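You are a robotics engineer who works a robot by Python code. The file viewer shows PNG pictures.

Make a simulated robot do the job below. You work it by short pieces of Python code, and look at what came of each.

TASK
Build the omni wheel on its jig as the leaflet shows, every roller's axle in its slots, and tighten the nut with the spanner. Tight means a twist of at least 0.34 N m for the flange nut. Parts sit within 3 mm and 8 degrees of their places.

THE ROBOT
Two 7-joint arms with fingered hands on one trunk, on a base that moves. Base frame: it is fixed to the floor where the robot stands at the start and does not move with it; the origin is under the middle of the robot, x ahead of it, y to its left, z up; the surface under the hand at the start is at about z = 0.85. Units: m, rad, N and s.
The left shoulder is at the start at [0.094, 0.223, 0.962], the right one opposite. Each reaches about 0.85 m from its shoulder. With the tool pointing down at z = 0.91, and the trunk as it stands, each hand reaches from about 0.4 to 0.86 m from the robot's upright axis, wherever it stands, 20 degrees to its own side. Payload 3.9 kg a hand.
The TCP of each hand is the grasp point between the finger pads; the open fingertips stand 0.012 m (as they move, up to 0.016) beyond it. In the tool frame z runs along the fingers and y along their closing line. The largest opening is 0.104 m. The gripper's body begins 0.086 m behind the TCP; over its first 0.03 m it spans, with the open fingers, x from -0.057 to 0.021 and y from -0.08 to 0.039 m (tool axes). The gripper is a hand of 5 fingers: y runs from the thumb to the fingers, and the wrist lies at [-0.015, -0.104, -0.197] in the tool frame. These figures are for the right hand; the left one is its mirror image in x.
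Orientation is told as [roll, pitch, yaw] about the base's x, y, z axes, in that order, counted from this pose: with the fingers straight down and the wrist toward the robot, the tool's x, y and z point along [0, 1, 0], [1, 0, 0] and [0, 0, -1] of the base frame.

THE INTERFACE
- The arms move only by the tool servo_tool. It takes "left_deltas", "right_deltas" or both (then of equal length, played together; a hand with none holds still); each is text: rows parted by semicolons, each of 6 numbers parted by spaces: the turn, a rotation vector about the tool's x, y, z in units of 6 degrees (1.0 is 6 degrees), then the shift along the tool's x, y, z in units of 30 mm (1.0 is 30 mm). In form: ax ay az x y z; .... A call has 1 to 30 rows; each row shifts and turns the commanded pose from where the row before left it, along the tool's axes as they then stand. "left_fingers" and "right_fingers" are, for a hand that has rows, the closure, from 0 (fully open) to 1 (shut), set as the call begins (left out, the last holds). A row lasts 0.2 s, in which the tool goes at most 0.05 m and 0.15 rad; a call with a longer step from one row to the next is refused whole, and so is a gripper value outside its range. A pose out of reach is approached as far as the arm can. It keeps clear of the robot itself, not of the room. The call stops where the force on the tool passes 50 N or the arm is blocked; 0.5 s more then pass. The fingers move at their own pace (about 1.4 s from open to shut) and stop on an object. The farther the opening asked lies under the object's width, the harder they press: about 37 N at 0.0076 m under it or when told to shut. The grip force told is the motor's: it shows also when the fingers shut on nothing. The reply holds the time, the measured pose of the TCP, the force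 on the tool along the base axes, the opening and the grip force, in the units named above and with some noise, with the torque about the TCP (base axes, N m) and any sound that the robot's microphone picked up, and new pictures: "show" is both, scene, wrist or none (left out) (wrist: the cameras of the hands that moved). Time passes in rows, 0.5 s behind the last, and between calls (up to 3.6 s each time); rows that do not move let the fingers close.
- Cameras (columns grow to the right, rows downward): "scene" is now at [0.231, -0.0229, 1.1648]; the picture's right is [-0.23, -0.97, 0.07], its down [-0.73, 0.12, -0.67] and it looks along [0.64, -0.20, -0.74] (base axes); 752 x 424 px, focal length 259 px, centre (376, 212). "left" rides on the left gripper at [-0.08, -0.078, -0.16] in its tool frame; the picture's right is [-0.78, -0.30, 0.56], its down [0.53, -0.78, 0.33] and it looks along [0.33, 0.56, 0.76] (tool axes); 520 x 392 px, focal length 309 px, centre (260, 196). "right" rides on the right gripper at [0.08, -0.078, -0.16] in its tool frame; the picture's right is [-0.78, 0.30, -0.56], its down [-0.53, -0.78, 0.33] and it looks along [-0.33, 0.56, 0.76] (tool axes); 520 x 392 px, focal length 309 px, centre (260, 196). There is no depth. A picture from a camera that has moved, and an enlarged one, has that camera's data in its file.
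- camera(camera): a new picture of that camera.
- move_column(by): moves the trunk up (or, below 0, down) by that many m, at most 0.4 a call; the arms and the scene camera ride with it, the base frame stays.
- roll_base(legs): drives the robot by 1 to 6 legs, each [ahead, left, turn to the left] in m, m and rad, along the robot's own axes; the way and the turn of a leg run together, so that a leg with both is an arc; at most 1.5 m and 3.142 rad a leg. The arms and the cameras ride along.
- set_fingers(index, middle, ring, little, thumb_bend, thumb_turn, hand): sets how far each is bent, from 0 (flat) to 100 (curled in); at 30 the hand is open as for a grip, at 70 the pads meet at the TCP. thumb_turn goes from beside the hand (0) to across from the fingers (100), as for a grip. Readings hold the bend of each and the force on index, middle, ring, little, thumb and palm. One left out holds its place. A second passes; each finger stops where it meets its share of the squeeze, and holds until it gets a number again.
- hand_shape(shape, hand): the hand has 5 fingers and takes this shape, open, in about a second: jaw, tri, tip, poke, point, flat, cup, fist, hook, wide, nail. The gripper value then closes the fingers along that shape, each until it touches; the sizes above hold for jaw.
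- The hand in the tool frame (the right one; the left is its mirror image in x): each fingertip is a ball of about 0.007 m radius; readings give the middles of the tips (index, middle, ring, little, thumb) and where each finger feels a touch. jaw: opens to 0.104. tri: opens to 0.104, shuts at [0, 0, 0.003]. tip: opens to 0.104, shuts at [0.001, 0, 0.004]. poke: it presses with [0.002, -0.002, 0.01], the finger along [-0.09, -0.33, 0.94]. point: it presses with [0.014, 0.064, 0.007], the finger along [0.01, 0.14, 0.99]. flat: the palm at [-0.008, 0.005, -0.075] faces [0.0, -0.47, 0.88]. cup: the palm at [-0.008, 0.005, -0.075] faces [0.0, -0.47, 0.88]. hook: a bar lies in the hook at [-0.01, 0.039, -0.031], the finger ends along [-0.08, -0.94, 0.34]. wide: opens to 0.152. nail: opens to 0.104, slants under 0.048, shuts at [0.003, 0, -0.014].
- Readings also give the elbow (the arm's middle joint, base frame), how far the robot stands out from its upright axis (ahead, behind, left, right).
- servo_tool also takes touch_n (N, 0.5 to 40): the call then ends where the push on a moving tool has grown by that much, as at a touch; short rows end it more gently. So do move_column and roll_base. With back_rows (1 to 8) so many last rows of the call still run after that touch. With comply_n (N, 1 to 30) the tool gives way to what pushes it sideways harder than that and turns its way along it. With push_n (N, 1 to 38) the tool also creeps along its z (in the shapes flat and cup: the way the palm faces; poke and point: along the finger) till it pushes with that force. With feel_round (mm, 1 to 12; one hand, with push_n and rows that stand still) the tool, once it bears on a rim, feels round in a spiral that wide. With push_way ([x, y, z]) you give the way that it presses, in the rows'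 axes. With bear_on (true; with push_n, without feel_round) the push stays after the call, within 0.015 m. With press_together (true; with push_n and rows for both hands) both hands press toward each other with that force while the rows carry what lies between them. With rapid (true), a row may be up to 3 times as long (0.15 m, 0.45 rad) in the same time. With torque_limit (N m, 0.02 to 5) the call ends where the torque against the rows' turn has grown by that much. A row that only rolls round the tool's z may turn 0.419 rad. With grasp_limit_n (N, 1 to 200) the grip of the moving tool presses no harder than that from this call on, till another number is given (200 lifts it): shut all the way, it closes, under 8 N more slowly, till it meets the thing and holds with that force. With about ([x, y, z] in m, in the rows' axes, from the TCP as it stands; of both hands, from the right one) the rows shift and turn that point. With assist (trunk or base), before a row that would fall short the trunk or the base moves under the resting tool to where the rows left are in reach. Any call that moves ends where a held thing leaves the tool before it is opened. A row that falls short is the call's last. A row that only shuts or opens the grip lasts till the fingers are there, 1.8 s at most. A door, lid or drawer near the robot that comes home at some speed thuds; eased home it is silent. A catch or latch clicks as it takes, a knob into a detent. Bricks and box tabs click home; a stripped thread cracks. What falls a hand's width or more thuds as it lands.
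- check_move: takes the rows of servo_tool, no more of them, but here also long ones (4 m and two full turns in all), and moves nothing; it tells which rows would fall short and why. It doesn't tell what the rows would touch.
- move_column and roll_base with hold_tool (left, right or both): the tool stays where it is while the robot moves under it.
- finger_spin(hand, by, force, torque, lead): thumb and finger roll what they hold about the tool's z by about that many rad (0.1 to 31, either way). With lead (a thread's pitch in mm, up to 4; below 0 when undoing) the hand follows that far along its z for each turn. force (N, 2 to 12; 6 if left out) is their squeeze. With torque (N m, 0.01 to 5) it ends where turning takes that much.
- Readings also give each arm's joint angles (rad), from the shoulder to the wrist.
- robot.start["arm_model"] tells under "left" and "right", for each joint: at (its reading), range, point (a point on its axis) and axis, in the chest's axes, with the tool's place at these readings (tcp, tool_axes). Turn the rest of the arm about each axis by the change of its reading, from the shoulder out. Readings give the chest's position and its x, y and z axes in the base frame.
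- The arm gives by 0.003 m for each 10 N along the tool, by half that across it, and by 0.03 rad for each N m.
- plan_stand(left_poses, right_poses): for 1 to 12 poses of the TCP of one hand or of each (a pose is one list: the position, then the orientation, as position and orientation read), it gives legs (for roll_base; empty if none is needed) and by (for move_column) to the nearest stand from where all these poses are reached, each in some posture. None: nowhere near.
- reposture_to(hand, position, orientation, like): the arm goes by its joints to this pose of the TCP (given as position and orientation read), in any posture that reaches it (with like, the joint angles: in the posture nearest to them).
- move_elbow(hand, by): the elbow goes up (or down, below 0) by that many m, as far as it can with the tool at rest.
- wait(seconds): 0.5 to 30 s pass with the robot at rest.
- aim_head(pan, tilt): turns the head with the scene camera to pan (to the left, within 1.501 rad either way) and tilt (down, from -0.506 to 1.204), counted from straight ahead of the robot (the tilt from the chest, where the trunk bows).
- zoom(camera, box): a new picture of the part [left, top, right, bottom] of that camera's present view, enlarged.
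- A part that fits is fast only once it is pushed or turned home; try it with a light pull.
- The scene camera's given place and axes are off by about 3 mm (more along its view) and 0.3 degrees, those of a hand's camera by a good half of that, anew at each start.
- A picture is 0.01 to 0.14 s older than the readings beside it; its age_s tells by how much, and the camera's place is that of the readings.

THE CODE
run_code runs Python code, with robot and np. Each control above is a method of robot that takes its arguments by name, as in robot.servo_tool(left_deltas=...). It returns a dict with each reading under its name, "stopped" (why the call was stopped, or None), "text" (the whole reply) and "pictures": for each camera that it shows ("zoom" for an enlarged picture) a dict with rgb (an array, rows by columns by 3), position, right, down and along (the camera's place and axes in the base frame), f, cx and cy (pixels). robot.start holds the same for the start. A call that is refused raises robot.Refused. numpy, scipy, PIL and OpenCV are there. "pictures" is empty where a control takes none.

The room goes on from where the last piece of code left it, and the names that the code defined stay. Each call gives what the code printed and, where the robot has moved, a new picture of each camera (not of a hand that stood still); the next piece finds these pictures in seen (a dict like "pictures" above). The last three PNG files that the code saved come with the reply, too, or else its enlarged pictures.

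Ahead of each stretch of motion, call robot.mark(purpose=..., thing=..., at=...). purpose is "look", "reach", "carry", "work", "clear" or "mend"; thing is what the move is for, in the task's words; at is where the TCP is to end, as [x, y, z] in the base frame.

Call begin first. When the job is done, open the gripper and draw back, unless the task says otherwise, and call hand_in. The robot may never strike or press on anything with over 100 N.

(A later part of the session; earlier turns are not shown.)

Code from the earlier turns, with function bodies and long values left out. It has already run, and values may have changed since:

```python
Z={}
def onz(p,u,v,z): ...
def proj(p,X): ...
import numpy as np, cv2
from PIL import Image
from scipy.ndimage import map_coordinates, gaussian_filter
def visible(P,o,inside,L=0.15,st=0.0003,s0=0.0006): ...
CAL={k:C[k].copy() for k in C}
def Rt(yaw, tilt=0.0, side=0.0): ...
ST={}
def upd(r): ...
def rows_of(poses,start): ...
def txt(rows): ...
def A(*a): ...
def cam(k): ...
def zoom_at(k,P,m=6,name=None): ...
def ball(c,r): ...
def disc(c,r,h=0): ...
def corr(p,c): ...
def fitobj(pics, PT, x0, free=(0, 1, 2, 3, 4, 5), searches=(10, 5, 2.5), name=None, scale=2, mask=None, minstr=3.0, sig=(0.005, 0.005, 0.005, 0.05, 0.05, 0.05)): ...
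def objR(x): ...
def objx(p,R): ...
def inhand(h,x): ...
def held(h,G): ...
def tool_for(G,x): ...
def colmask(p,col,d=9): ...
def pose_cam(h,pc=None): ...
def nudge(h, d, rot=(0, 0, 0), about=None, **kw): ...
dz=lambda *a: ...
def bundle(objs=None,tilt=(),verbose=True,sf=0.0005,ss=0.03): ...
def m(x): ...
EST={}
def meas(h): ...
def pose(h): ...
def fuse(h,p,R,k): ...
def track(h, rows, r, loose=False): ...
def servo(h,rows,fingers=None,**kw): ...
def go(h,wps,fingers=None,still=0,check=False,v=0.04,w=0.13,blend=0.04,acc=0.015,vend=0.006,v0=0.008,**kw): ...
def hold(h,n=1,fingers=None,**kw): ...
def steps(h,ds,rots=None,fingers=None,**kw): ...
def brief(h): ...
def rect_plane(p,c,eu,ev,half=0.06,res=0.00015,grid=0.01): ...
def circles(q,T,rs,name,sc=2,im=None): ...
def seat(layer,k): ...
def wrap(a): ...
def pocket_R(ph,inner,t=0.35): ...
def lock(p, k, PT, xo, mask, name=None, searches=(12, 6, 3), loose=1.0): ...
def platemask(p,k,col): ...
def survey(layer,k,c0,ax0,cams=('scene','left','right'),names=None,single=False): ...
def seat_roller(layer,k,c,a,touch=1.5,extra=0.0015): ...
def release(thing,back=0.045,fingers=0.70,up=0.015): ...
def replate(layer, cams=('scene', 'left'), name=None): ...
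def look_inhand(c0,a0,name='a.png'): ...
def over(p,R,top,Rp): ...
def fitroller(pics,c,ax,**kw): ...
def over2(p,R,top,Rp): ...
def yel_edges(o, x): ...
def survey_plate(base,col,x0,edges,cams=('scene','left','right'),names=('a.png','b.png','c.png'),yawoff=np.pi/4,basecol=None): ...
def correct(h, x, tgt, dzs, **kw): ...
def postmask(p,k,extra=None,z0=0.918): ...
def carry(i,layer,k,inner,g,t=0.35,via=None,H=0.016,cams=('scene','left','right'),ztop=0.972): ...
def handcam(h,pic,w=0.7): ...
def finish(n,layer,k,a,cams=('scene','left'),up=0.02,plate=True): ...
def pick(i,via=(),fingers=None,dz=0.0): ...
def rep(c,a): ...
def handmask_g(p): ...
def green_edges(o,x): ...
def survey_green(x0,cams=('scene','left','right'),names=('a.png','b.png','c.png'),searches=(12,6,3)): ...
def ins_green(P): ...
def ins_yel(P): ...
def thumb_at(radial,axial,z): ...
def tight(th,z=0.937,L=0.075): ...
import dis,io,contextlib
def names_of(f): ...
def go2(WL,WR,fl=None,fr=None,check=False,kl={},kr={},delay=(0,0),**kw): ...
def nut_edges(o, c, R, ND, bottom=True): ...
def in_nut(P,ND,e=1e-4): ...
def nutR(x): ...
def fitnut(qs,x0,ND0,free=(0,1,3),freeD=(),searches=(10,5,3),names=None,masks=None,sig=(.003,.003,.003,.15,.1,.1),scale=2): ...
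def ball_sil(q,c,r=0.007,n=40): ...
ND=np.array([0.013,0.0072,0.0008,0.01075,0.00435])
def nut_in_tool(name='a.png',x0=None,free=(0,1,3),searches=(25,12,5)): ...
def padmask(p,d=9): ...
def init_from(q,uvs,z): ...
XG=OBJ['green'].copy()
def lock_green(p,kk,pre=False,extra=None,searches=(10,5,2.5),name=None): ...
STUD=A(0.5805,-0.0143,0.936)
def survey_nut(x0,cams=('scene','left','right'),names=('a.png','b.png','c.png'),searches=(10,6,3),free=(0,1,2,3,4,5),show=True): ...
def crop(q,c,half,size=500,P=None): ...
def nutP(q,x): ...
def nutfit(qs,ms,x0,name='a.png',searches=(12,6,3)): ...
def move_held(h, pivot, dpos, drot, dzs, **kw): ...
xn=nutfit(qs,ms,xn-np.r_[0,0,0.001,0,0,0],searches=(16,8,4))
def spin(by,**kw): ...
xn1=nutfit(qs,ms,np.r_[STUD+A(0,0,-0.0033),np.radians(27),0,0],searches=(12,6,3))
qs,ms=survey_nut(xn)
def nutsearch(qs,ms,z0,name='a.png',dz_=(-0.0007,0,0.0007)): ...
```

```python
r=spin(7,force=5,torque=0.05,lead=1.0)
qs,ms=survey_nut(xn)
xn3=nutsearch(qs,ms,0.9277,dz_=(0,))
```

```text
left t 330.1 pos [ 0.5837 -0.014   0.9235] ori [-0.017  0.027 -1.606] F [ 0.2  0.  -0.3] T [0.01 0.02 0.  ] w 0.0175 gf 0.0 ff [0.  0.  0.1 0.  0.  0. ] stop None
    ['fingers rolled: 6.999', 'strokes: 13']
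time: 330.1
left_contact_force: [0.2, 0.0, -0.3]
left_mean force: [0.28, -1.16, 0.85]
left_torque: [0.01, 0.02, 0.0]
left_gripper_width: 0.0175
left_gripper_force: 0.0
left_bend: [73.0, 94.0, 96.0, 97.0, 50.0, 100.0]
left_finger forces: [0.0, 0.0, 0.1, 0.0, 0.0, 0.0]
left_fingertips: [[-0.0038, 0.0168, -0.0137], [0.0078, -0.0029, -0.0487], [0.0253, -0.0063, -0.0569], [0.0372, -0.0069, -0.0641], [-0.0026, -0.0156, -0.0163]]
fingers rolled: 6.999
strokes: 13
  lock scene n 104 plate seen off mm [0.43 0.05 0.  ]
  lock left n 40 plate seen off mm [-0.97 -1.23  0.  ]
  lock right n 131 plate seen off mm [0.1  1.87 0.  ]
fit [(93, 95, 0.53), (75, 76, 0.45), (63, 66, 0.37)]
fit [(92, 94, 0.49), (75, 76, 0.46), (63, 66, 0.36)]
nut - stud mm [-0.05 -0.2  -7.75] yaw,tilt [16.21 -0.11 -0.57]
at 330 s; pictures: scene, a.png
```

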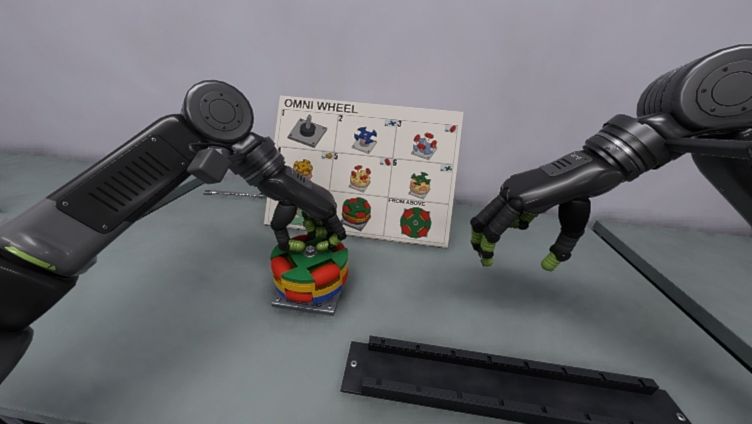

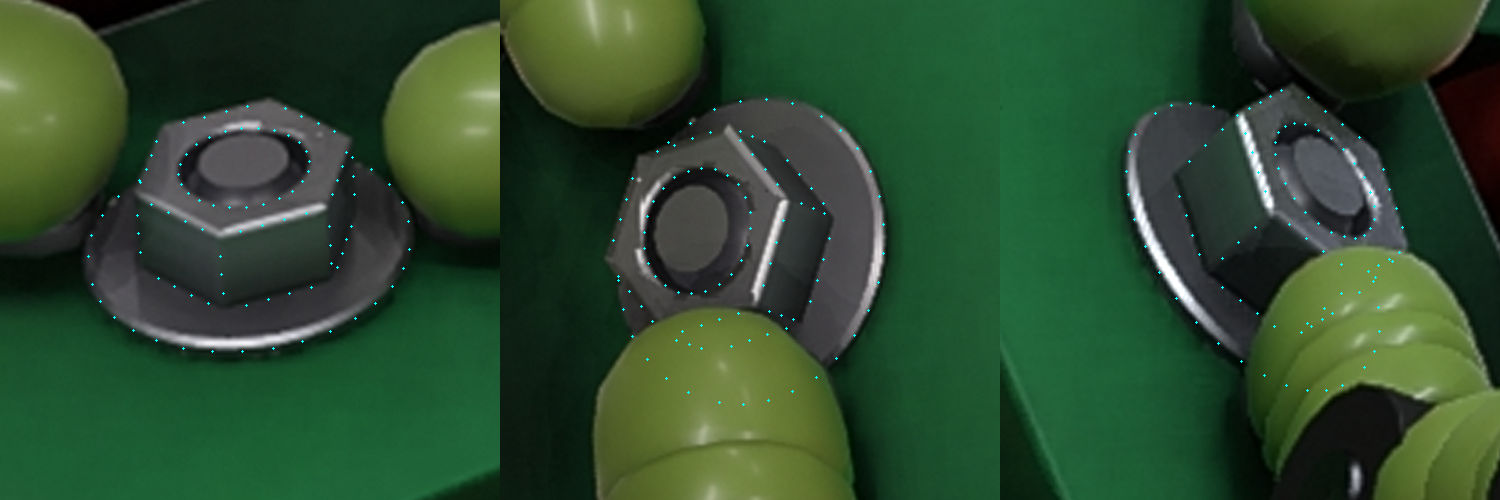

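```python
XN=xn3.copy()
def torobot(S,p,yaw):
    x0,y0,h0=ST['robot x, y, heading'];c,s=np.cos(-S[2]),np.sin(-S[2]);d=np.array(p[:2])-np.array(S[:2]);q=A(c*d[0]-s*d[1],s*d[0]+c*d[1],p[2])
    c,s=np.cos(h0),np.sin(h0);return A(x0+c*q[0]-s*q[1],y0+s*q[0]+c*q[1],q[2]),yaw-S[2]+h0
def quiet_chk(h,wps):
    st=pose(h);r=robot.check_move(**{h+'_deltas':txt(rows_of(wps,st))});return r['text'].split('\n')[0]
nT=A(np.cos(np.radians(-20)),np.sin(np.radians(-20)),0);lT=A(-nT[1],nT[0],0)
def path_for(S,ths=(1.9,1.3,0.7)):
    L=[(A(0.80,0.26,0.96),-0.25),(A(0.968,0.189,0.89),-0.25),(A(0.968,0.189,0.842),-0.25),(A(0.93,0.21,0.91),-0.25),(A(0.70,0.16,0.97),-0.25)]
    for th in ths: L.append((A(0.5805+0.075*np.cos(th),-0.0143+0.075*np.sin(th),0.922),th-np.pi/2))
    W=[(pose('left')[0]+A(0,0,0.07),pose('left')[1])]
    for p,y in L:
        q,y2=torobot(S,p,y);W.append((q,Rt(y2)))
    return W
for hd in (-0.35,-0.5,-0.65):
  for ap in (0.0,0.04,0.08,0.12):
    for lat in (0.2,0.3):
        S=np.r_[(nT*ap+lT*lat)[:2],hd];print(hd,ap,lat,S.round(3),quiet_chk('left',path_for(S))[:150])
```

```text
-0.35 0.0 0.2 [ 0.068  0.188 -0.35 ] left hand would fall short: row 3, 4, 5 (row 3: the arm is stretched; short by 0.039 m and 0.0 rad; another posture of the arm reaches the last pose; 
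-0.35 0.0 0.3 [ 0.103  0.282 -0.35 ] left hand would fall short: row 3, 4 (row 3: the arm is stretched; short by 0.031 m and 0.0 rad; another posture of the arm reaches the last pose; wit
-0.35 0.04 0.2 [ 0.106  0.174 -0.35 ] every row is in reach
-0.35 0.04 0.3 [ 0.14   0.268 -0.35 ] every row is in reach
-0.35 0.08 0.2 [ 0.144  0.161 -0.35 ] every row is in reach
-0.35 0.08 0.3 [ 0.178  0.255 -0.35 ] every row is in reach
-0.35 0.12 0.2 [ 0.181  0.147 -0.35 ] every row is in reach
-0.35 0.12 0.3 [ 0.215  0.241 -0.35 ] every row is in reach
-0.5 0.0 0.2 [ 0.068  0.188 -0.5  ] left hand would fall short: row 3 (row 3: the arm is stretched; short by 0.004 m and 0.0 rad; another posture of the arm reaches the last pose; with a
-0.5 0.0 0.3 [ 0.103  0.282 -0.5  ] every row is in reach
-0.5 0.04 0.2 [ 0.106  0.174 -0.5  ] every row is in reach
-0.5 0.04 0.3 [ 0.14   0.268 -0.5  ] every row is in reach
-0.5 0.08 0.2 [ 0.144  0.161 -0.5  ] every row is in reach
-0.5 0.08 0.3 [ 0.178  0.255 -0.5  ] every row is in reach
-0.5 0.12 0.2 [ 0.181  0.147 -0.5  ] every row is in reach
-0.5 0.12 0.3 [ 0.215  0.241 -0.5  ] every row is in reach
-0.65 0.0 0.2 [ 0.068  0.188 -0.65 ] every row is in reach
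-0.65 0.0 0.3 [ 0.103  0.282 -0.65 ] every row is in reach
-0.65 0.04 0.2 [ 0.106  0.174 -0.65 ] every row is in reach
-0.65 0.04 0.3 [ 0.14   0.268 -0.65 ] every row is in reach
-0.65 0.08 0.2 [ 0.144  0.161 -0.65 ] every row is in reach
-0.65 0.08 0.3 [ 0.178  0.255 -0.65 ] every row is in reach
-0.65 0.12 0.2 [ 0.181  0.147 -0.65 ] every row is in reach
-0.65 0.12 0.3 [ 0.215  0.241 -0.65 ] every row is in reach
at 330 s; pictures: scene
```

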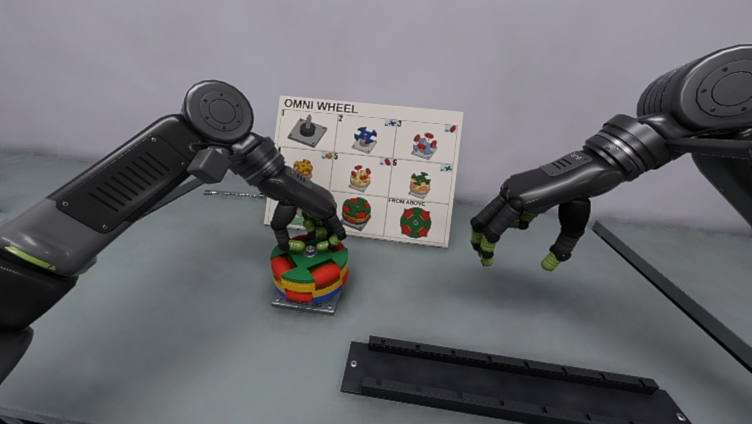

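```python
robot.mark(purpose='look',thing='room for the base on the way to the spanner',at=list(pose('left')[0]))
r=robot.aim_head(pan=0.0,tilt=0.8);upd(r)
pd=r['pictures']['scene'];Z['down']=pd
print(pd['position'],pd['along'],ST['stands out'])
im=Image.fromarray((np.clip((pd['rgb']/255.)**0.7,0,1)*255).astype(np.uint8)).resize((1504,848),Image.LANCZOS);im.save('a.png')
```

```text
[ 0.2191 -0.0017  1.1444] [ 0.4488  0.0017 -0.8936] [0.657, 0.446, 0.356, 0.592]
at 332 s; pictures: scene, a.png
```

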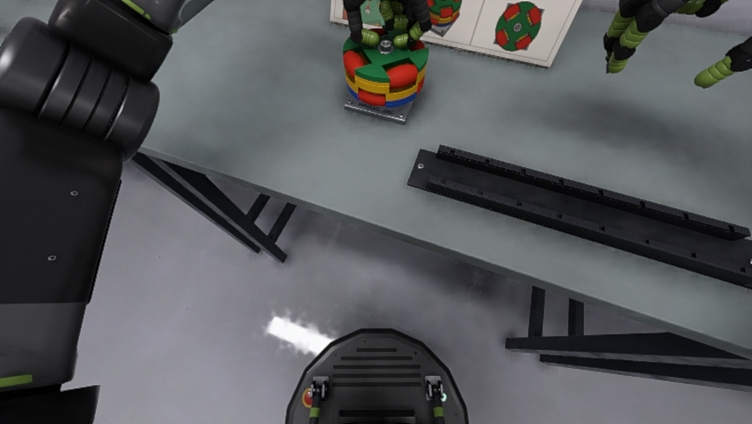

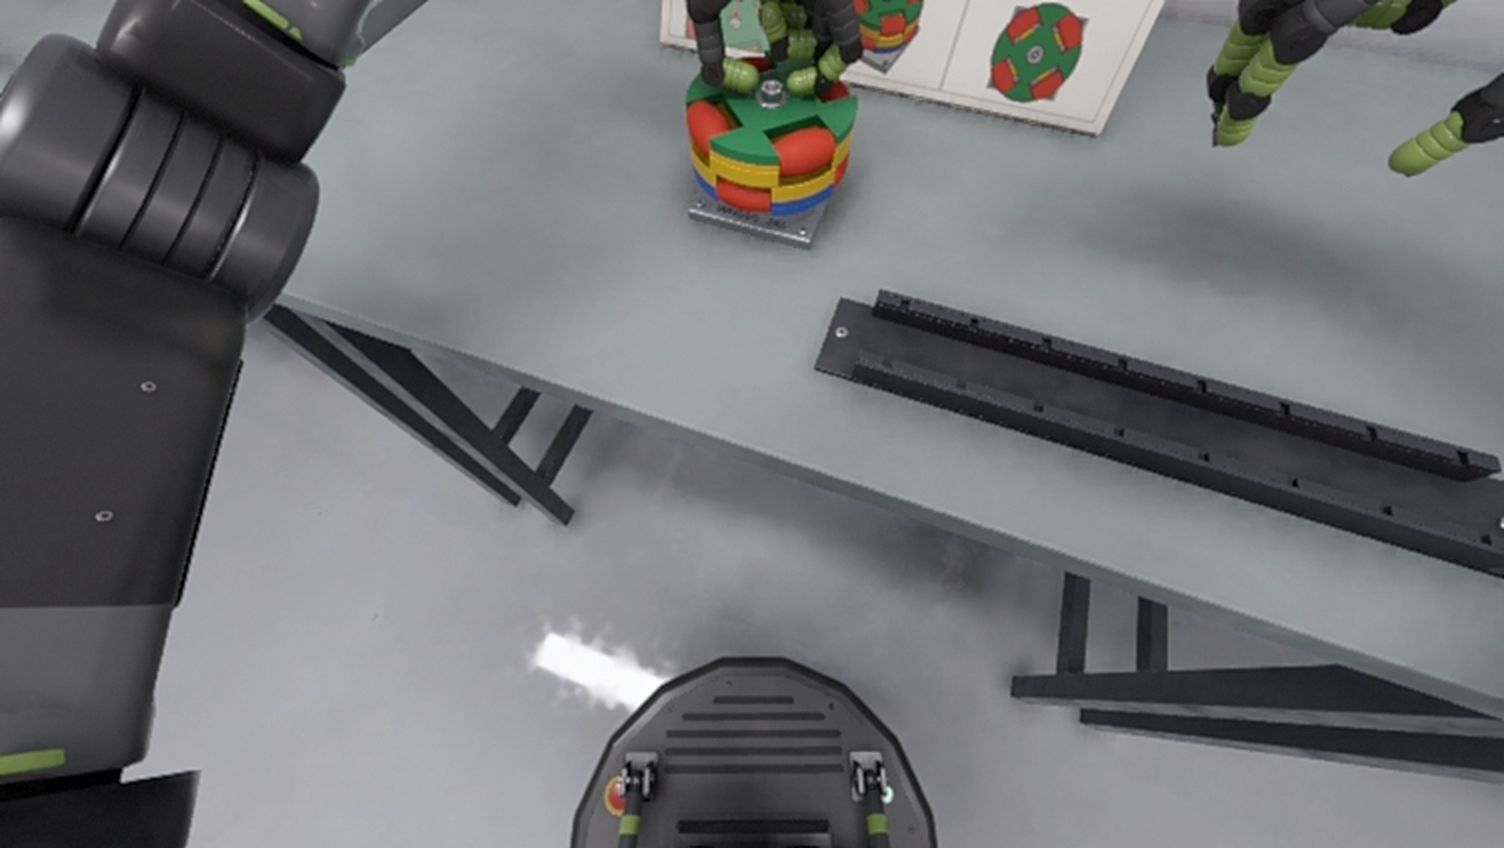

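```python
q=corr(pd,CAL['scene'])
for z in (0.1,0.2,0.3): print(z,[onz(q,u,v,z)[:2].round(3) for u,v in [(376,329),(330,343),(303,375),(287,422),(467,422)]])
for nm,(u,v),z in (('leg L',(284,262),0),('leg R',(506,348),0),('edge',(300,202),0.85),('edge',(600,303),0.85)):
    P_=onz(q,u,v,z);print(nm,P_.round(3),'normal %.3f lateral %.3f'%(P_@nT,P_@lT))
```

```text
0.1 [array([0.264, 0.001]), array([0.218, 0.167]), array([0.121, 0.252]), array([-0.007,  0.288]), array([-0.009, -0.29 ])]
0.2 [array([0.26 , 0.001]), array([0.218, 0.151]), array([0.13 , 0.228]), array([0.014, 0.26 ]), array([ 0.012, -0.262])]
0.3 [array([0.255, 0.001]), array([0.219, 0.135]), array([0.14 , 0.204]), array([0.036, 0.233]), array([ 0.034, -0.235])]
leg L [0.545 0.416 0.   ] normal 0.370 lateral 0.577
leg R [ 0.198 -0.508  0.   ] normal 0.360 lateral -0.410
edge [0.383 0.099 0.85 ] normal 0.326 lateral 0.224
edge [ 0.257 -0.242  0.85 ] normal 0.324 lateral -0.140
at 332 s; pictures: none, as the robot has not moved
```

```python
S=np.r_[(nT*0.07+lT*0.2)[:2],-0.45]
print(S,quiet_chk('left',path_for(S)))
q_,y_=torobot(S,A(0.80,0.24,0.96),-0.25)
p_,R_=pose('left')
WL=[(p_+A(0,0,0.04),R_),(p_+A(-0.005,0.06,0.06),Rt(-1.3)),(q_,Rt(y_))]
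print(q_,y_,quiet_chk('left',WL))
robot.mark(purpose='reach',thing='spanner',at=[0.80,0.24,0.96])
r=robot.aim_head(pan=0.3,tilt=0.3);upd(r)
r=go('left',WL,fingers=0.76,v=0.045,w=0.14)
r=robot.roll_base(legs=[[float(S[0]),float(S[1]),float(S[2])]]);upd(r)
for h in ('left','right'): EST[h]=list(meas(h))+[1];brief(h)
print(r['stopped'],ST['robot x, y, heading'],ST['chest position'])
```

```text
[ 0.1342  0.164  -0.45  ] every row is in reach
[0.568  0.3587 0.96  ] 0.201 every row is in reach
left t 337.2 pos [0.5682 0.359  0.9582] ori [-0.001  0.001  0.201] F [ 0.4 -0.5 -0.1] T [0. 0. 0.] w 0.0256 gf 0.2 ff [0.  0.1 0.1 0.1 0.1 0.1] stop None
    rows 17 read off mm [ 0.2  0.3 -1.8] deg [-0.07  0.04  0.  ]
left t 339.0 pos [0.8312 0.2025 0.9599] ori [-0.001 -0.001 -0.253] F [ 0.6 -0.6  0. ] T [ 0.   -0.03  0.  ] w 0.0256 gf 0.0 ff [0. 0. 0. 0. 0. 0.] stop None
right t 339.0 pos [ 0.4505 -0.3116  0.99  ] ori [ 0.004 -0.006  0.744] F [ 0.2  0.7 -0.2] T [ 0.01 -0.02  0.02] w 0.0611 gf 0.0 ff [0.  0.1 0.  0.  0.1 0. ] stop None
None [0.1653, 0.1296, -0.457] [0.2185, 0.1022, 0.9702]
at 339 s; pictures: scene, right, left
```

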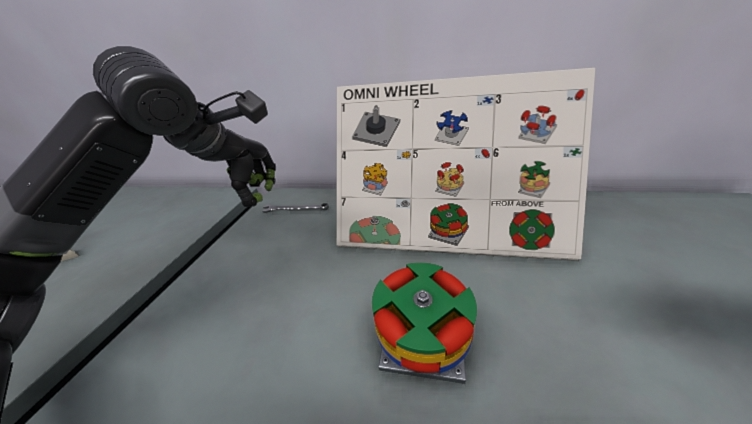

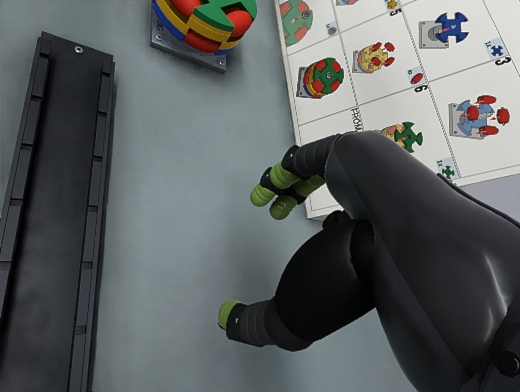

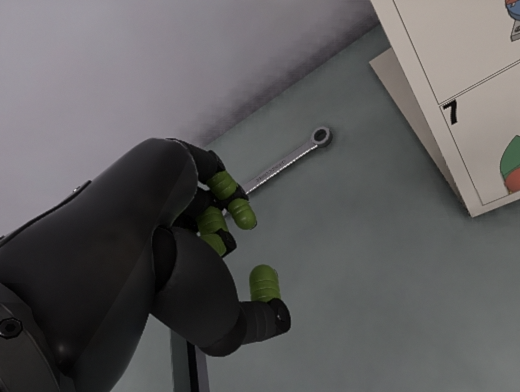

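```python
SPP=np.array([[0.945,0.10,0.85],[0.995,0.28,0.85],[0.97,0.19,0.865],[0.97,0.19,0.84]])
sp_s=zoom_at('scene',SPP,3,'a.png')
sp_l=zoom_at('left',np.vstack([ball(A(0.95,0.116,0.855),0.02),ball(A(0.968,0.189,0.855),0.012)]),3,'b.png')
pg=zoom_at('scene',disc(XG[:3],0.062),3);qg=lock_green(pg,'scene',searches=(30,12,5,2.5),name='c.png')
print(sp_s['f'],sp_l['f'],[k for k in Z])
```

```text
lock scene n 202 plate seen off mm [-0.51 -0.17  0.  ]
2558.5 1805.3 ['jig', 'blue', 'yel', 'rol', 'nut', 'ryel', 'lblue', 'ljig', 'lspan', 'l1', 'l2', 'l3', 'rol1', 'rol2', 'rrol', 'rgreen', 'green', 'rack', 'post', 'lpost', 'yel2', 'rol3', 'top', 'lh', 'rh', 'lblue2', 'jig2', 'yel3', 'green3', 'lspan2', 'lblue3', 'pz', 'pl', 'lnut', 'rrol0', 'stud', 'down']
at 339 s; pictures: a.png, b.png, c.png
```

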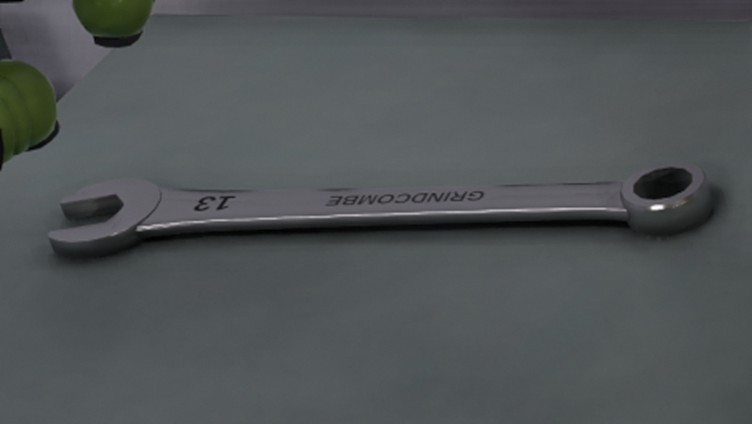

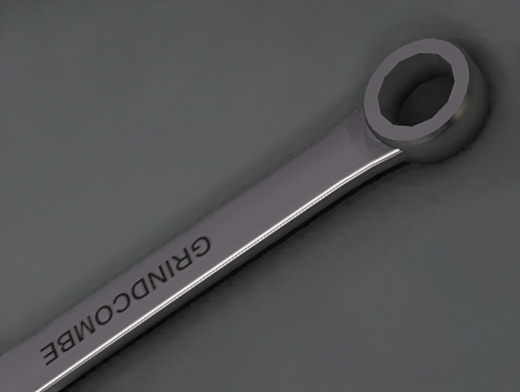

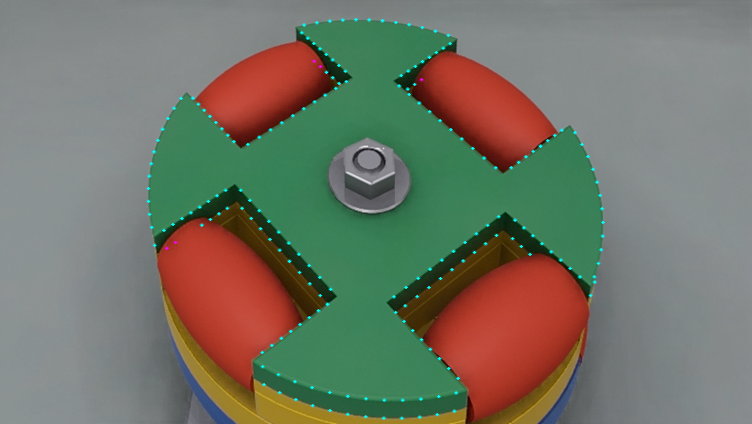

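```python
pr1=zoom_at('left',ball(A(0.95,0.116,0.855),0.016),3)
def enh(im,g=0.6,lo=0,hi=None):
    im=np.array(im).astype(float);hi=hi or np.percentile(im,99.5);return (np.clip((im-lo)/(hi-lo),0,1)**g*255).astype(np.uint8)
Image.fromarray(enh(pr1['rgb'],0.7)).resize((1040,784),Image.BICUBIC).save('a.png')
ql=corr(handcam('left',pr1),CAL['left'])
def top(q,c,z,hx,hy,yaw,res=1e-4):
    # view from above: +u along yaw
    u=np.arange(-hx,hx,res);v=np.arange(hy,-hy,-res);U,V=np.meshgrid(u,v);e=A(np.cos(yaw),np.sin(yaw),0);f=A(-e[1],e[0],0)
    P=A(c[0],c[1],z)+U[...,None]*e+V[...,None]*f;uv=proj(q,P.reshape(-1,3)).reshape(*U.shape,2).astype(np.float32)
    return cv2.remap(q['rgb'],uv[...,0],uv[...,1],cv2.INTER_CUBIC)
Image.fromarray(enh(top(ql,(0.95,0.116),0.8587,0.018,0.018,np.radians(75.7),4e-5),0.7)).save('b.png')
qs2=corr(sp_s,CAL['scene'])
ims=[top(qs2,(0.968,0.189),0.856,0.1,0.025,np.radians(75.7),1.4e-4)]
for k_ in ('lspan','lspan2'):
    ims.append(top(corr(Z[k_],CAL['left']),(0.968,0.189),0.856,0.1,0.025,np.radians(75.7),1.4e-4))
Image.fromarray(np.vstack([enh(i,0.8) for i in ims])).save('c.png')
```

```text
at 339 s; pictures: a.png, b.png, c.png
```

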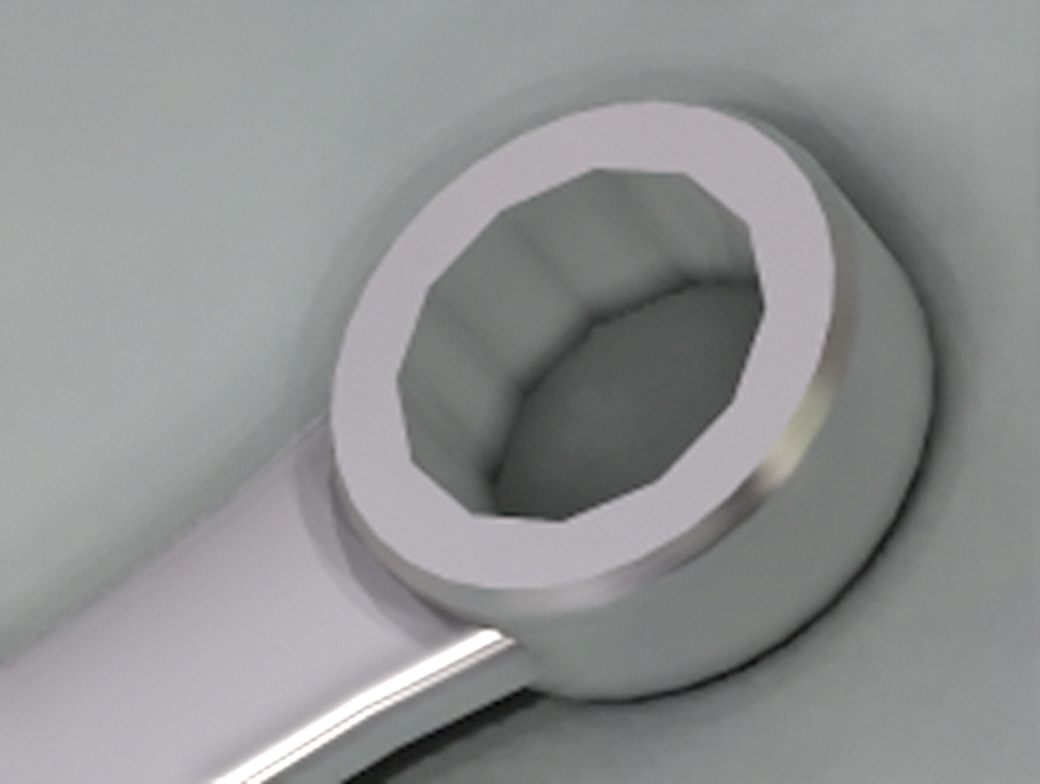

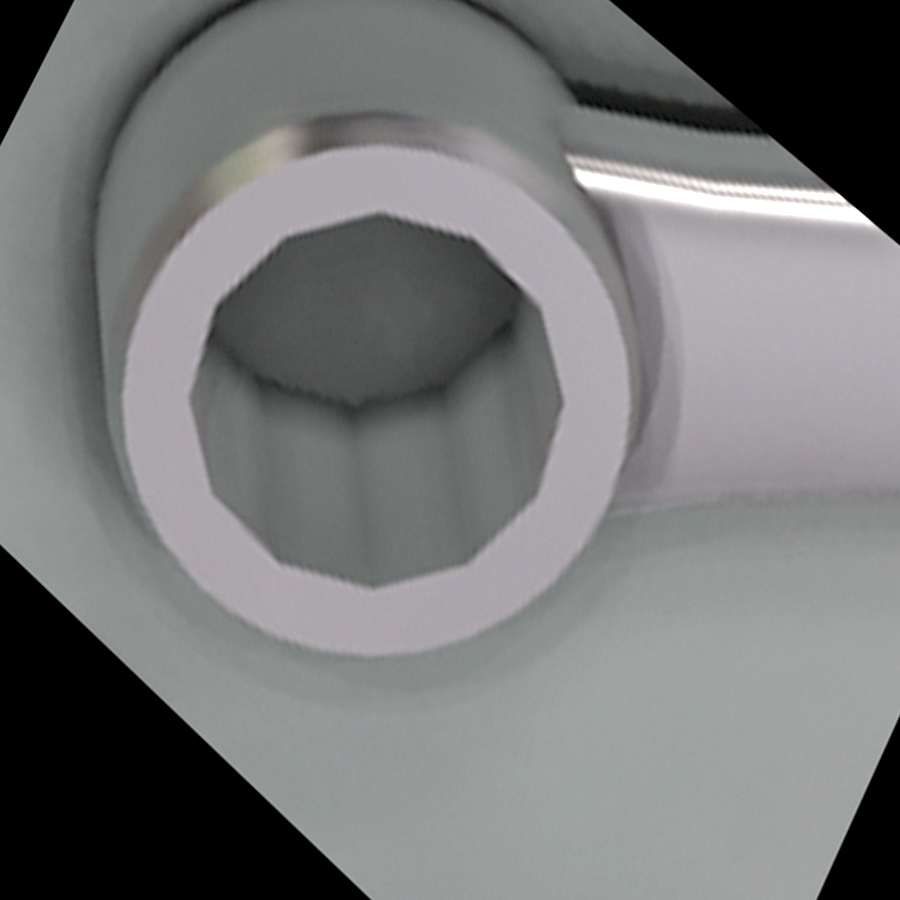

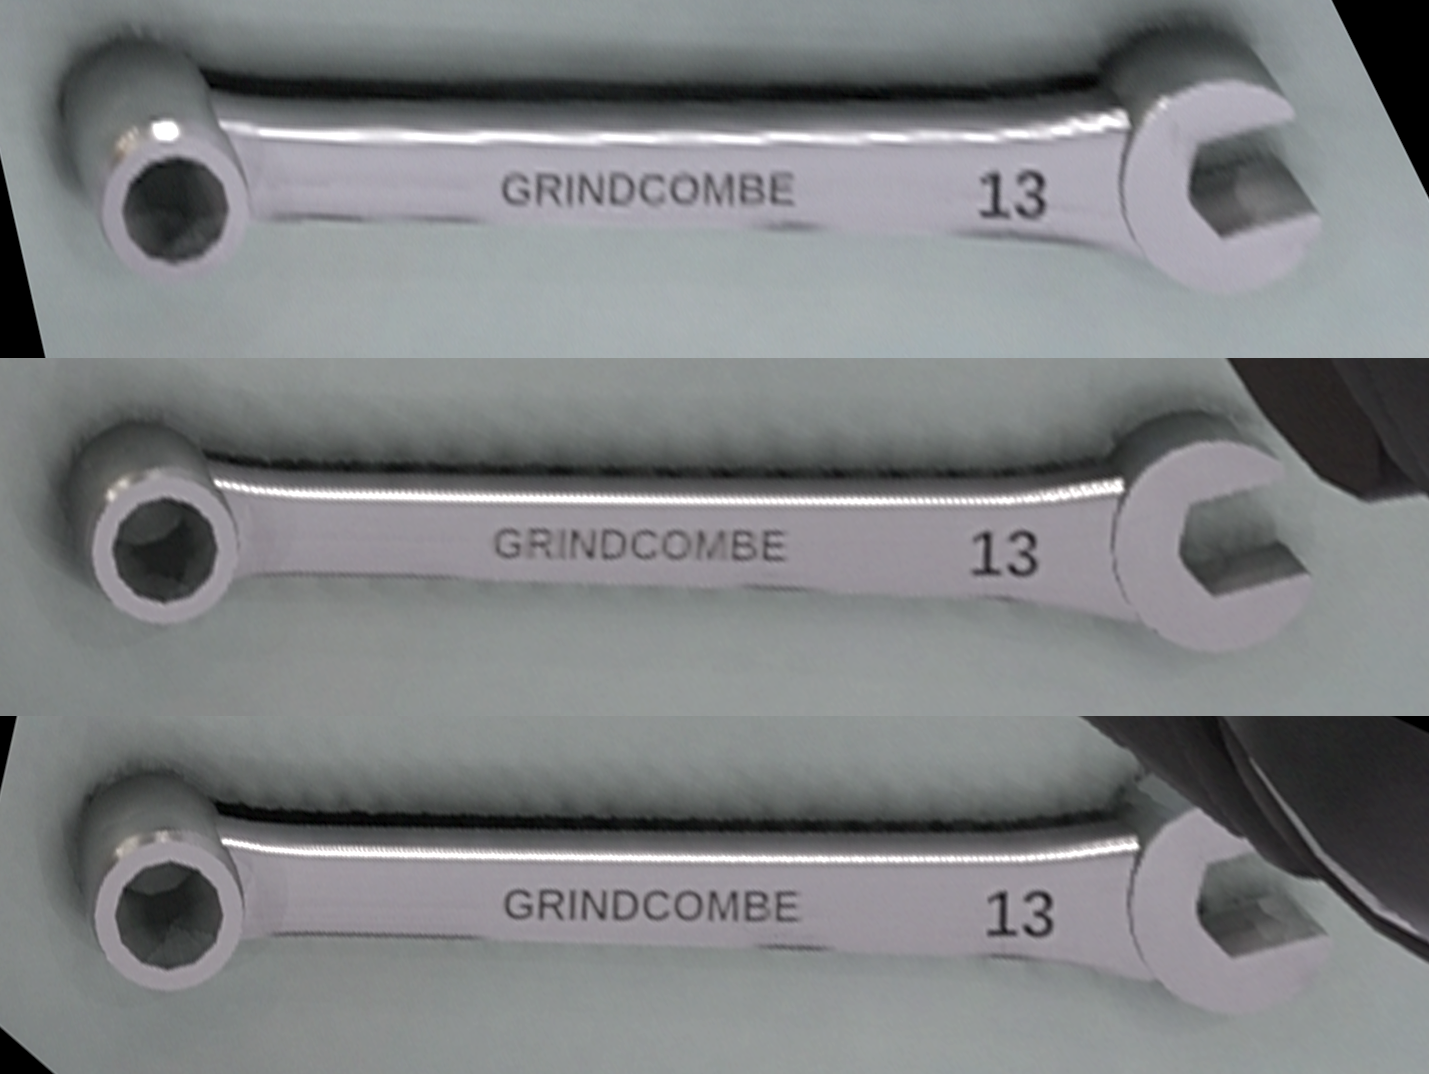

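```python
sc=corr(cam('scene'),CAL['scene']);lc=corr(handcam('left',cam('left')),CAL['left'])
for nm,P_ in (('front corner scene',onz(sc,336,246,0.8502)),('top corner',onz(sc,337,86,1.117)),('front corner left',onz(lc,472,217,0.8502)),('rear corner left',onz(lc,369,62,0.8502))):
    print(nm,P_.round(3),'normal %.3f lateral %.3f'%(P_@nT,P_@lT))
YS=np.radians(-14.9);GSP=A(0.9673,0.1889,0.843)
def tight_path(S,yaws=(1,-30,-60,-90)):
    W=[(A(0.80,0.24,0.97),Rt(YS))]
    for i,y in enumerate(np.radians(yaws)):
        P_=STUD+0.072*A(np.cos(y-np.pi/2),np.sin(y-np.pi/2),0);P_[2]=0.918
        for dz_ in ((0.05,0) if i==0 else (0,)):
            q,y2=torobot(S,P_+A(0,0,dz_),y);W.append((q,Rt(y2)))
    return W
for S_ in ([0.1653,0.1296,-0.457],[-0.045,0.065,-0.457],[0.0,0.05,-0.457],[0.0,0.0,-0.35],[0.03,0.02,-0.457]):
    print(S_,quiet_chk('left',tight_path(S_))[:200])
print(quiet_chk('left',[(GSP+A(-0.03,0.01,0.06),Rt(YS)),(GSP,Rt(YS))]))
```

```text
front corner scene [0.797 0.092 0.85 ] normal 0.718 lateral 0.359
top corner [0.937 0.037 1.117] normal 0.868 lateral 0.356
front corner left [0.794 0.088 0.85 ] normal 0.716 lateral 0.354
rear corner left [0.975 0.021 0.85 ] normal 0.909 lateral 0.353
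[0.1653, 0.1296, -0.457] every row is in reach
[-0.045, 0.065, -0.457] every row is in reach
[0.0, 0.05, -0.457] every row is in reach
[0.0, 0.0, -0.35] every row is in reach
[0.03, 0.02, -0.457] every row is in reach
every row is in reach
at 339 s; pictures: scene
```

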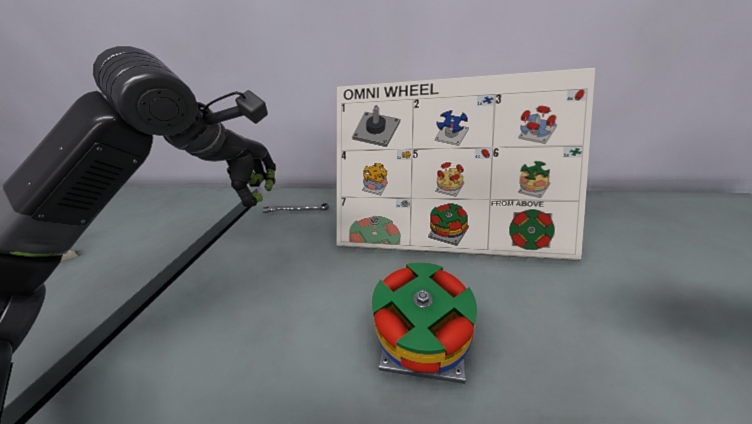

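```python
P_=onz(sc,300,188,0.8502);print('rear edge normal',P_@nT)
robot.mark(purpose='reach',thing='spanner',at=list(GSP))
r=go('left',[(GSP+A(-0.015,0.012,0.07),Rt(YS)),(GSP+A(0,0,0.022),Rt(YS))],blend=0.03)
print(ST['left_fingertips'])
p_,R_=pose('left')
sp_l2=zoom_at('left',np.vstack([ball(A(0.9473,0.1137,0.855),0.016),ball(A(0.972,0.205,0.855),0.02)]),3,'a.png')
ql=corr(handcam('left',sp_l2),CAL['left'])
Image.fromarray(enh(top(ql,(0.9666,0.1862),0.856,0.1,0.025,np.radians(75.1),1.4e-4),0.8)).save('b.png')
```

```text
rear edge normal 0.9525139543365335
left t 341.1 pos [0.9689 0.1901 0.8645] ori [ 0.001  0.    -0.263] F [-0.9  0.3 -0.2] T [ 0.02  0.02 -0.01] w 0.0256 gf 0.0 ff [0.  0.  0.1 0.  0.1 0.1] stop None
    rows 8 read off mm [ 1.6  1.2 -0.5] deg [ 0.06 -0.01 -0.17]
[[-0.0027, 0.0203, -0.0137], [0.0082, -0.004, -0.0467], [0.0249, -0.007, -0.0558], [0.0355, -0.0084, -0.0619], [-0.0015, -0.0213, -0.0154]]
at 341 s; pictures: scene, left, a.png, b.png
```

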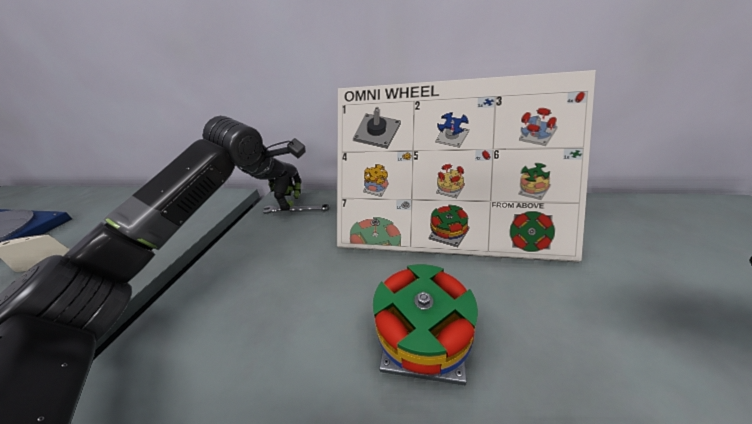

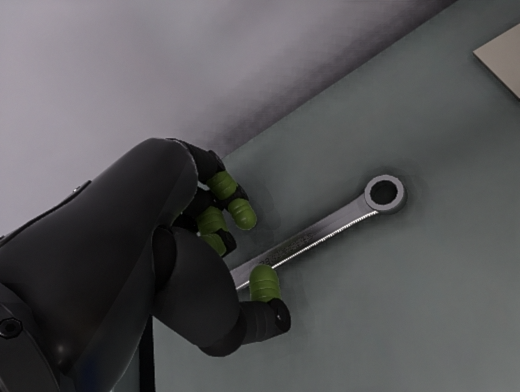

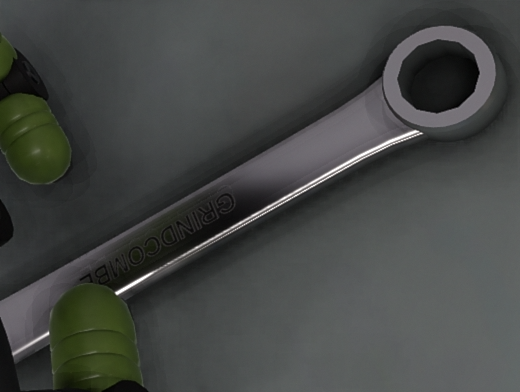

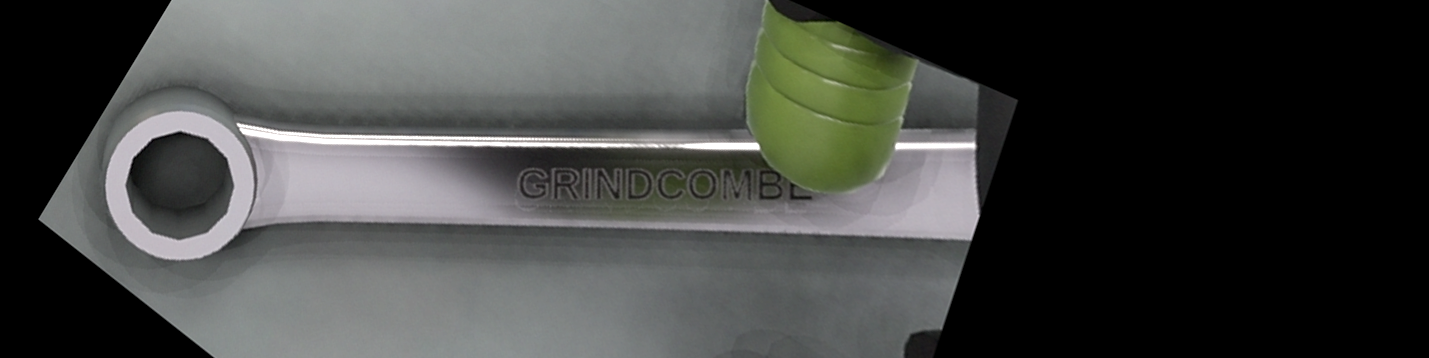

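```python
p_,R_=pose('left');hp=A(0.9674,0.1860,0.856)
c_=hp+R_@A(0.0026,0.0005,0)-p_;c_[2]=0;print('correction mm',c_*1000,p_)
r=steps('left',[c_*0.5+A(0,0,-0.006),c_*0.5+A(0,0,-0.008),A(0,0,-0.004)],rots=[(0,0,-0.3),(0,0,-0.3)])
r=hold('left',8,push_n=3);print(ST['left_mean force'],ST['left_fingertips'],r.get('left_touch'))
p_,R_=pose('left')
pl2=zoom_at('left',ball(hp,0.025),3,'a.png');ps2=zoom_at('scene',np.vstack([SPP,ball(hp,0.03)]),3,'b.png')
```

```text
correction mm [ 0.4552 -1.1177  0.    ] [0.9681 0.1895 0.8648]
Traceback (most recent call last):
  File "code130", line 3, in <module>
    r=steps('left',[c_*0.5+A(0,0,-0.006),c_*0.5+A(0,0,-0.008),A(0,0,-0.004)],rots=[(0,0,-0.3),(0,0,-0.3)])
Refused: row 1 steps farther than a row can; nothing moved
at 341 s; pictures: scene
```

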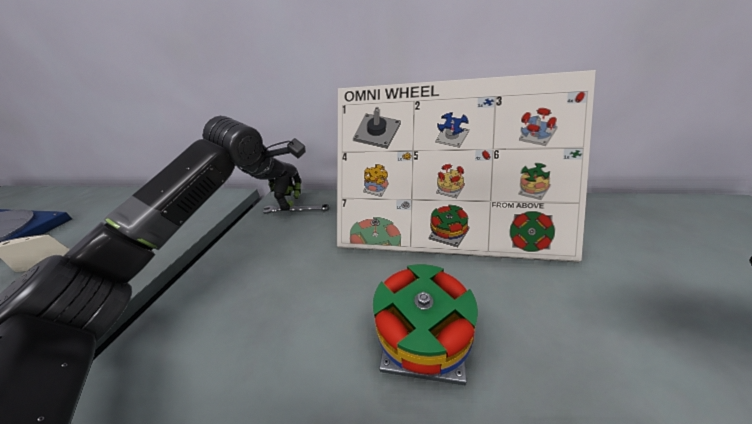

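```python
a_=np.radians(-0.3)
r=steps('left',[c_*0.5+A(0,0,-0.006),c_*0.5+A(0,0,-0.008),A(0,0,-0.004)],rots=[(0,0,a_),(0,0,a_)])
r=hold('left',8,push_n=3);print(ST['left_mean force'],ST['left_fingertips'],r.get('left_touch'))
p_,R_=pose('left')
pl2=zoom_at('left',ball(hp,0.025),3,'a.png');ps2=zoom_at('scene',np.vstack([SPP,ball(hp,0.03)]),3,'b.png')
```

```text
left t 341.9 pos [0.9694 0.1886 0.846 ] ori [ 0.     0.002 -0.269] F [-0.4  0.1  0.4] T [ 0.02 -0.02  0.02] w 0.0256 gf 0.0 ff [0.1 0.1 0.1 0.  0.1 0.1] stop None
left t 343.7 pos [0.97   0.1869 0.8436] ori [-0.002 -0.002 -0.269] F [-0.1 -0.5  3.8] T [-0.03 -0.03  0.04] w 0.0255 gf 0.1 ff [3.3 0.  0.  0.1 0.1 0.1] stop None
    ['left_touch: [[-0.006, 0.015, -0.0073], -, -, -, -]']
[0.6, 0.1, 2.13] [[-0.0019, 0.0189, -0.0142], [0.0082, -0.004, -0.0467], [0.0249, -0.007, -0.0558], [0.0355, -0.0084, -0.0619], [-0.0015, -0.0213, -0.0154]] [[-0.006, 0.015, -0.0073], None, None, None, None]
at 344 s; pictures: scene, left, a.png, b.png
```

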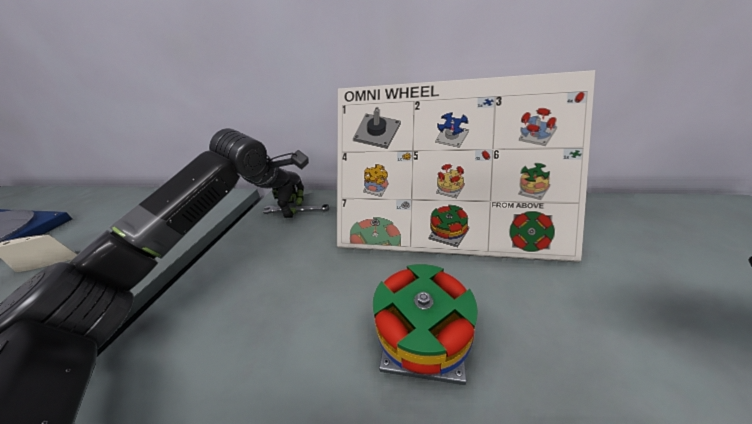

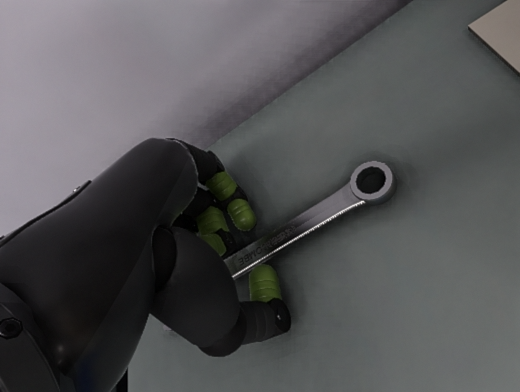

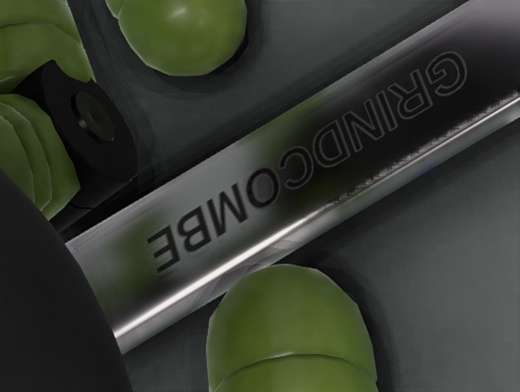

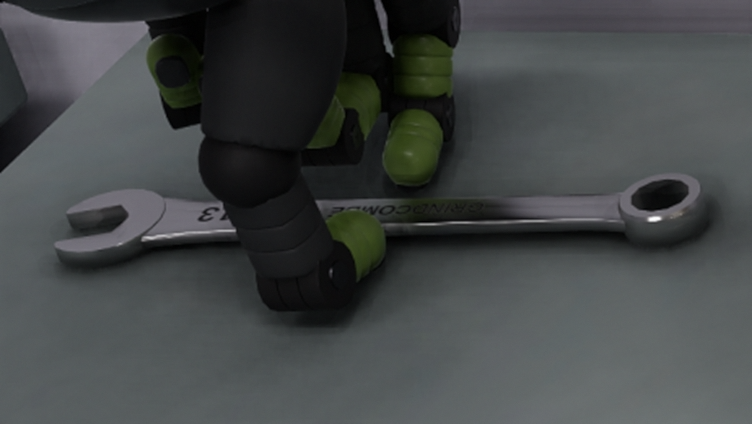

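```python
Z['span_before']=(handcam('left',pl2),ps2,sp_s,handcam('left',sp_l2))
r=hold('left',6,fingers=1.0,grasp_limit_n=5,push_n=3);print(ST['left_fingertips'])
P_GRASP=pose('left')
pl2=zoom_at('left',ball(hp,0.025),3,'a.png')
```

```text
left t 345.6 pos [0.9695 0.1874 0.844 ] ori [-0.002 -0.002 -0.269] F [1.  0.  4.8] T [ 0.    0.02 -0.02] w 0.0082 gf 5.1 ff [5.7 0.  0.1 0.1 5.4 0. ] stop None
    ['left_touch: [[-0.0035, 0.0061, -0.0109], -, -, -, [-0.0018, -0.0086, -0.0114]]']
[[-0.0031, 0.0103, -0.0139], [0.0081, -0.0026, -0.0543], [0.025, -0.0075, -0.062], [0.036, -0.0081, -0.0678], [-0.0025, -0.0135, -0.0145]]
at 346 s; pictures: scene, left, a.png
```

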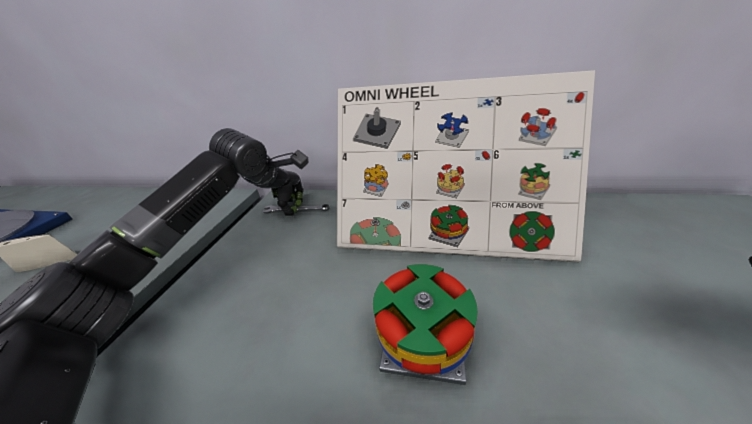

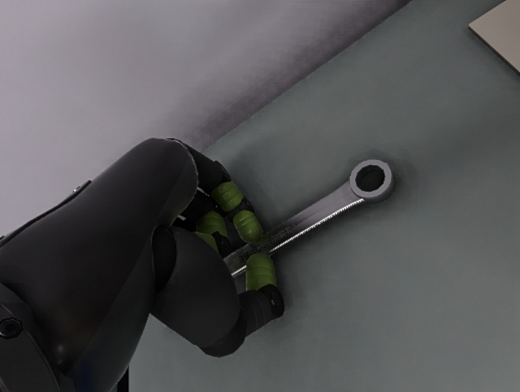

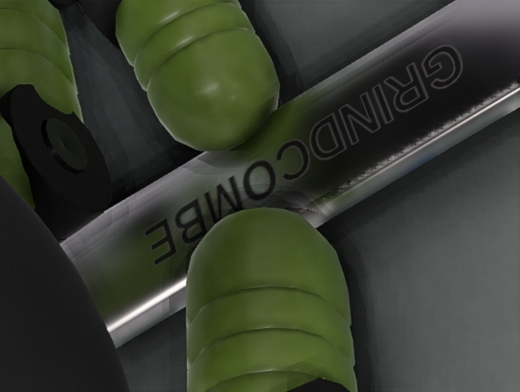

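```python
robot.mark(purpose='carry',thing='spanner',at=[0.582,-0.089,0.92])
r=steps('left',dz(-3,-6,-8,-5));print(ST['left_fingertips'])
p_,R_=pose('left')
pl2=zoom_at('left',np.vstack([ball(p_+R_@A(-0.078,0,-0.012),0.02),ball(p_+R_@A(0.01,0,-0.012),0.015)]),3,'a.png');ps2=zoom_at('scene',np.vstack([SPP+A(0,0,0.02),ball(hp,0.03)]),3,'b.png')
```

```text
left t 346.8 pos [0.9691 0.188  0.8651] ori [-0.001  0.    -0.27 ] F [ 0.4  0.  -1.1] T [ 0.01 -0.02  0.03] w 0.0061 gf 5.0 ff [4.3 0.1 0.1 0.  6.7 0. ] stop None
    ['left_touch: [[-0.0026, 0.003, -0.0116], -, -, -, [-0.0033, -0.0085, -0.0077]]']
[[-0.0041, 0.0084, -0.014], [0.0079, -0.0017, -0.0569], [0.0257, -0.0056, -0.0636], [0.0362, -0.0057, -0.069], [-0.0034, -0.0144, -0.014]]
at 347 s; pictures: scene, left, a.png, b.png
```

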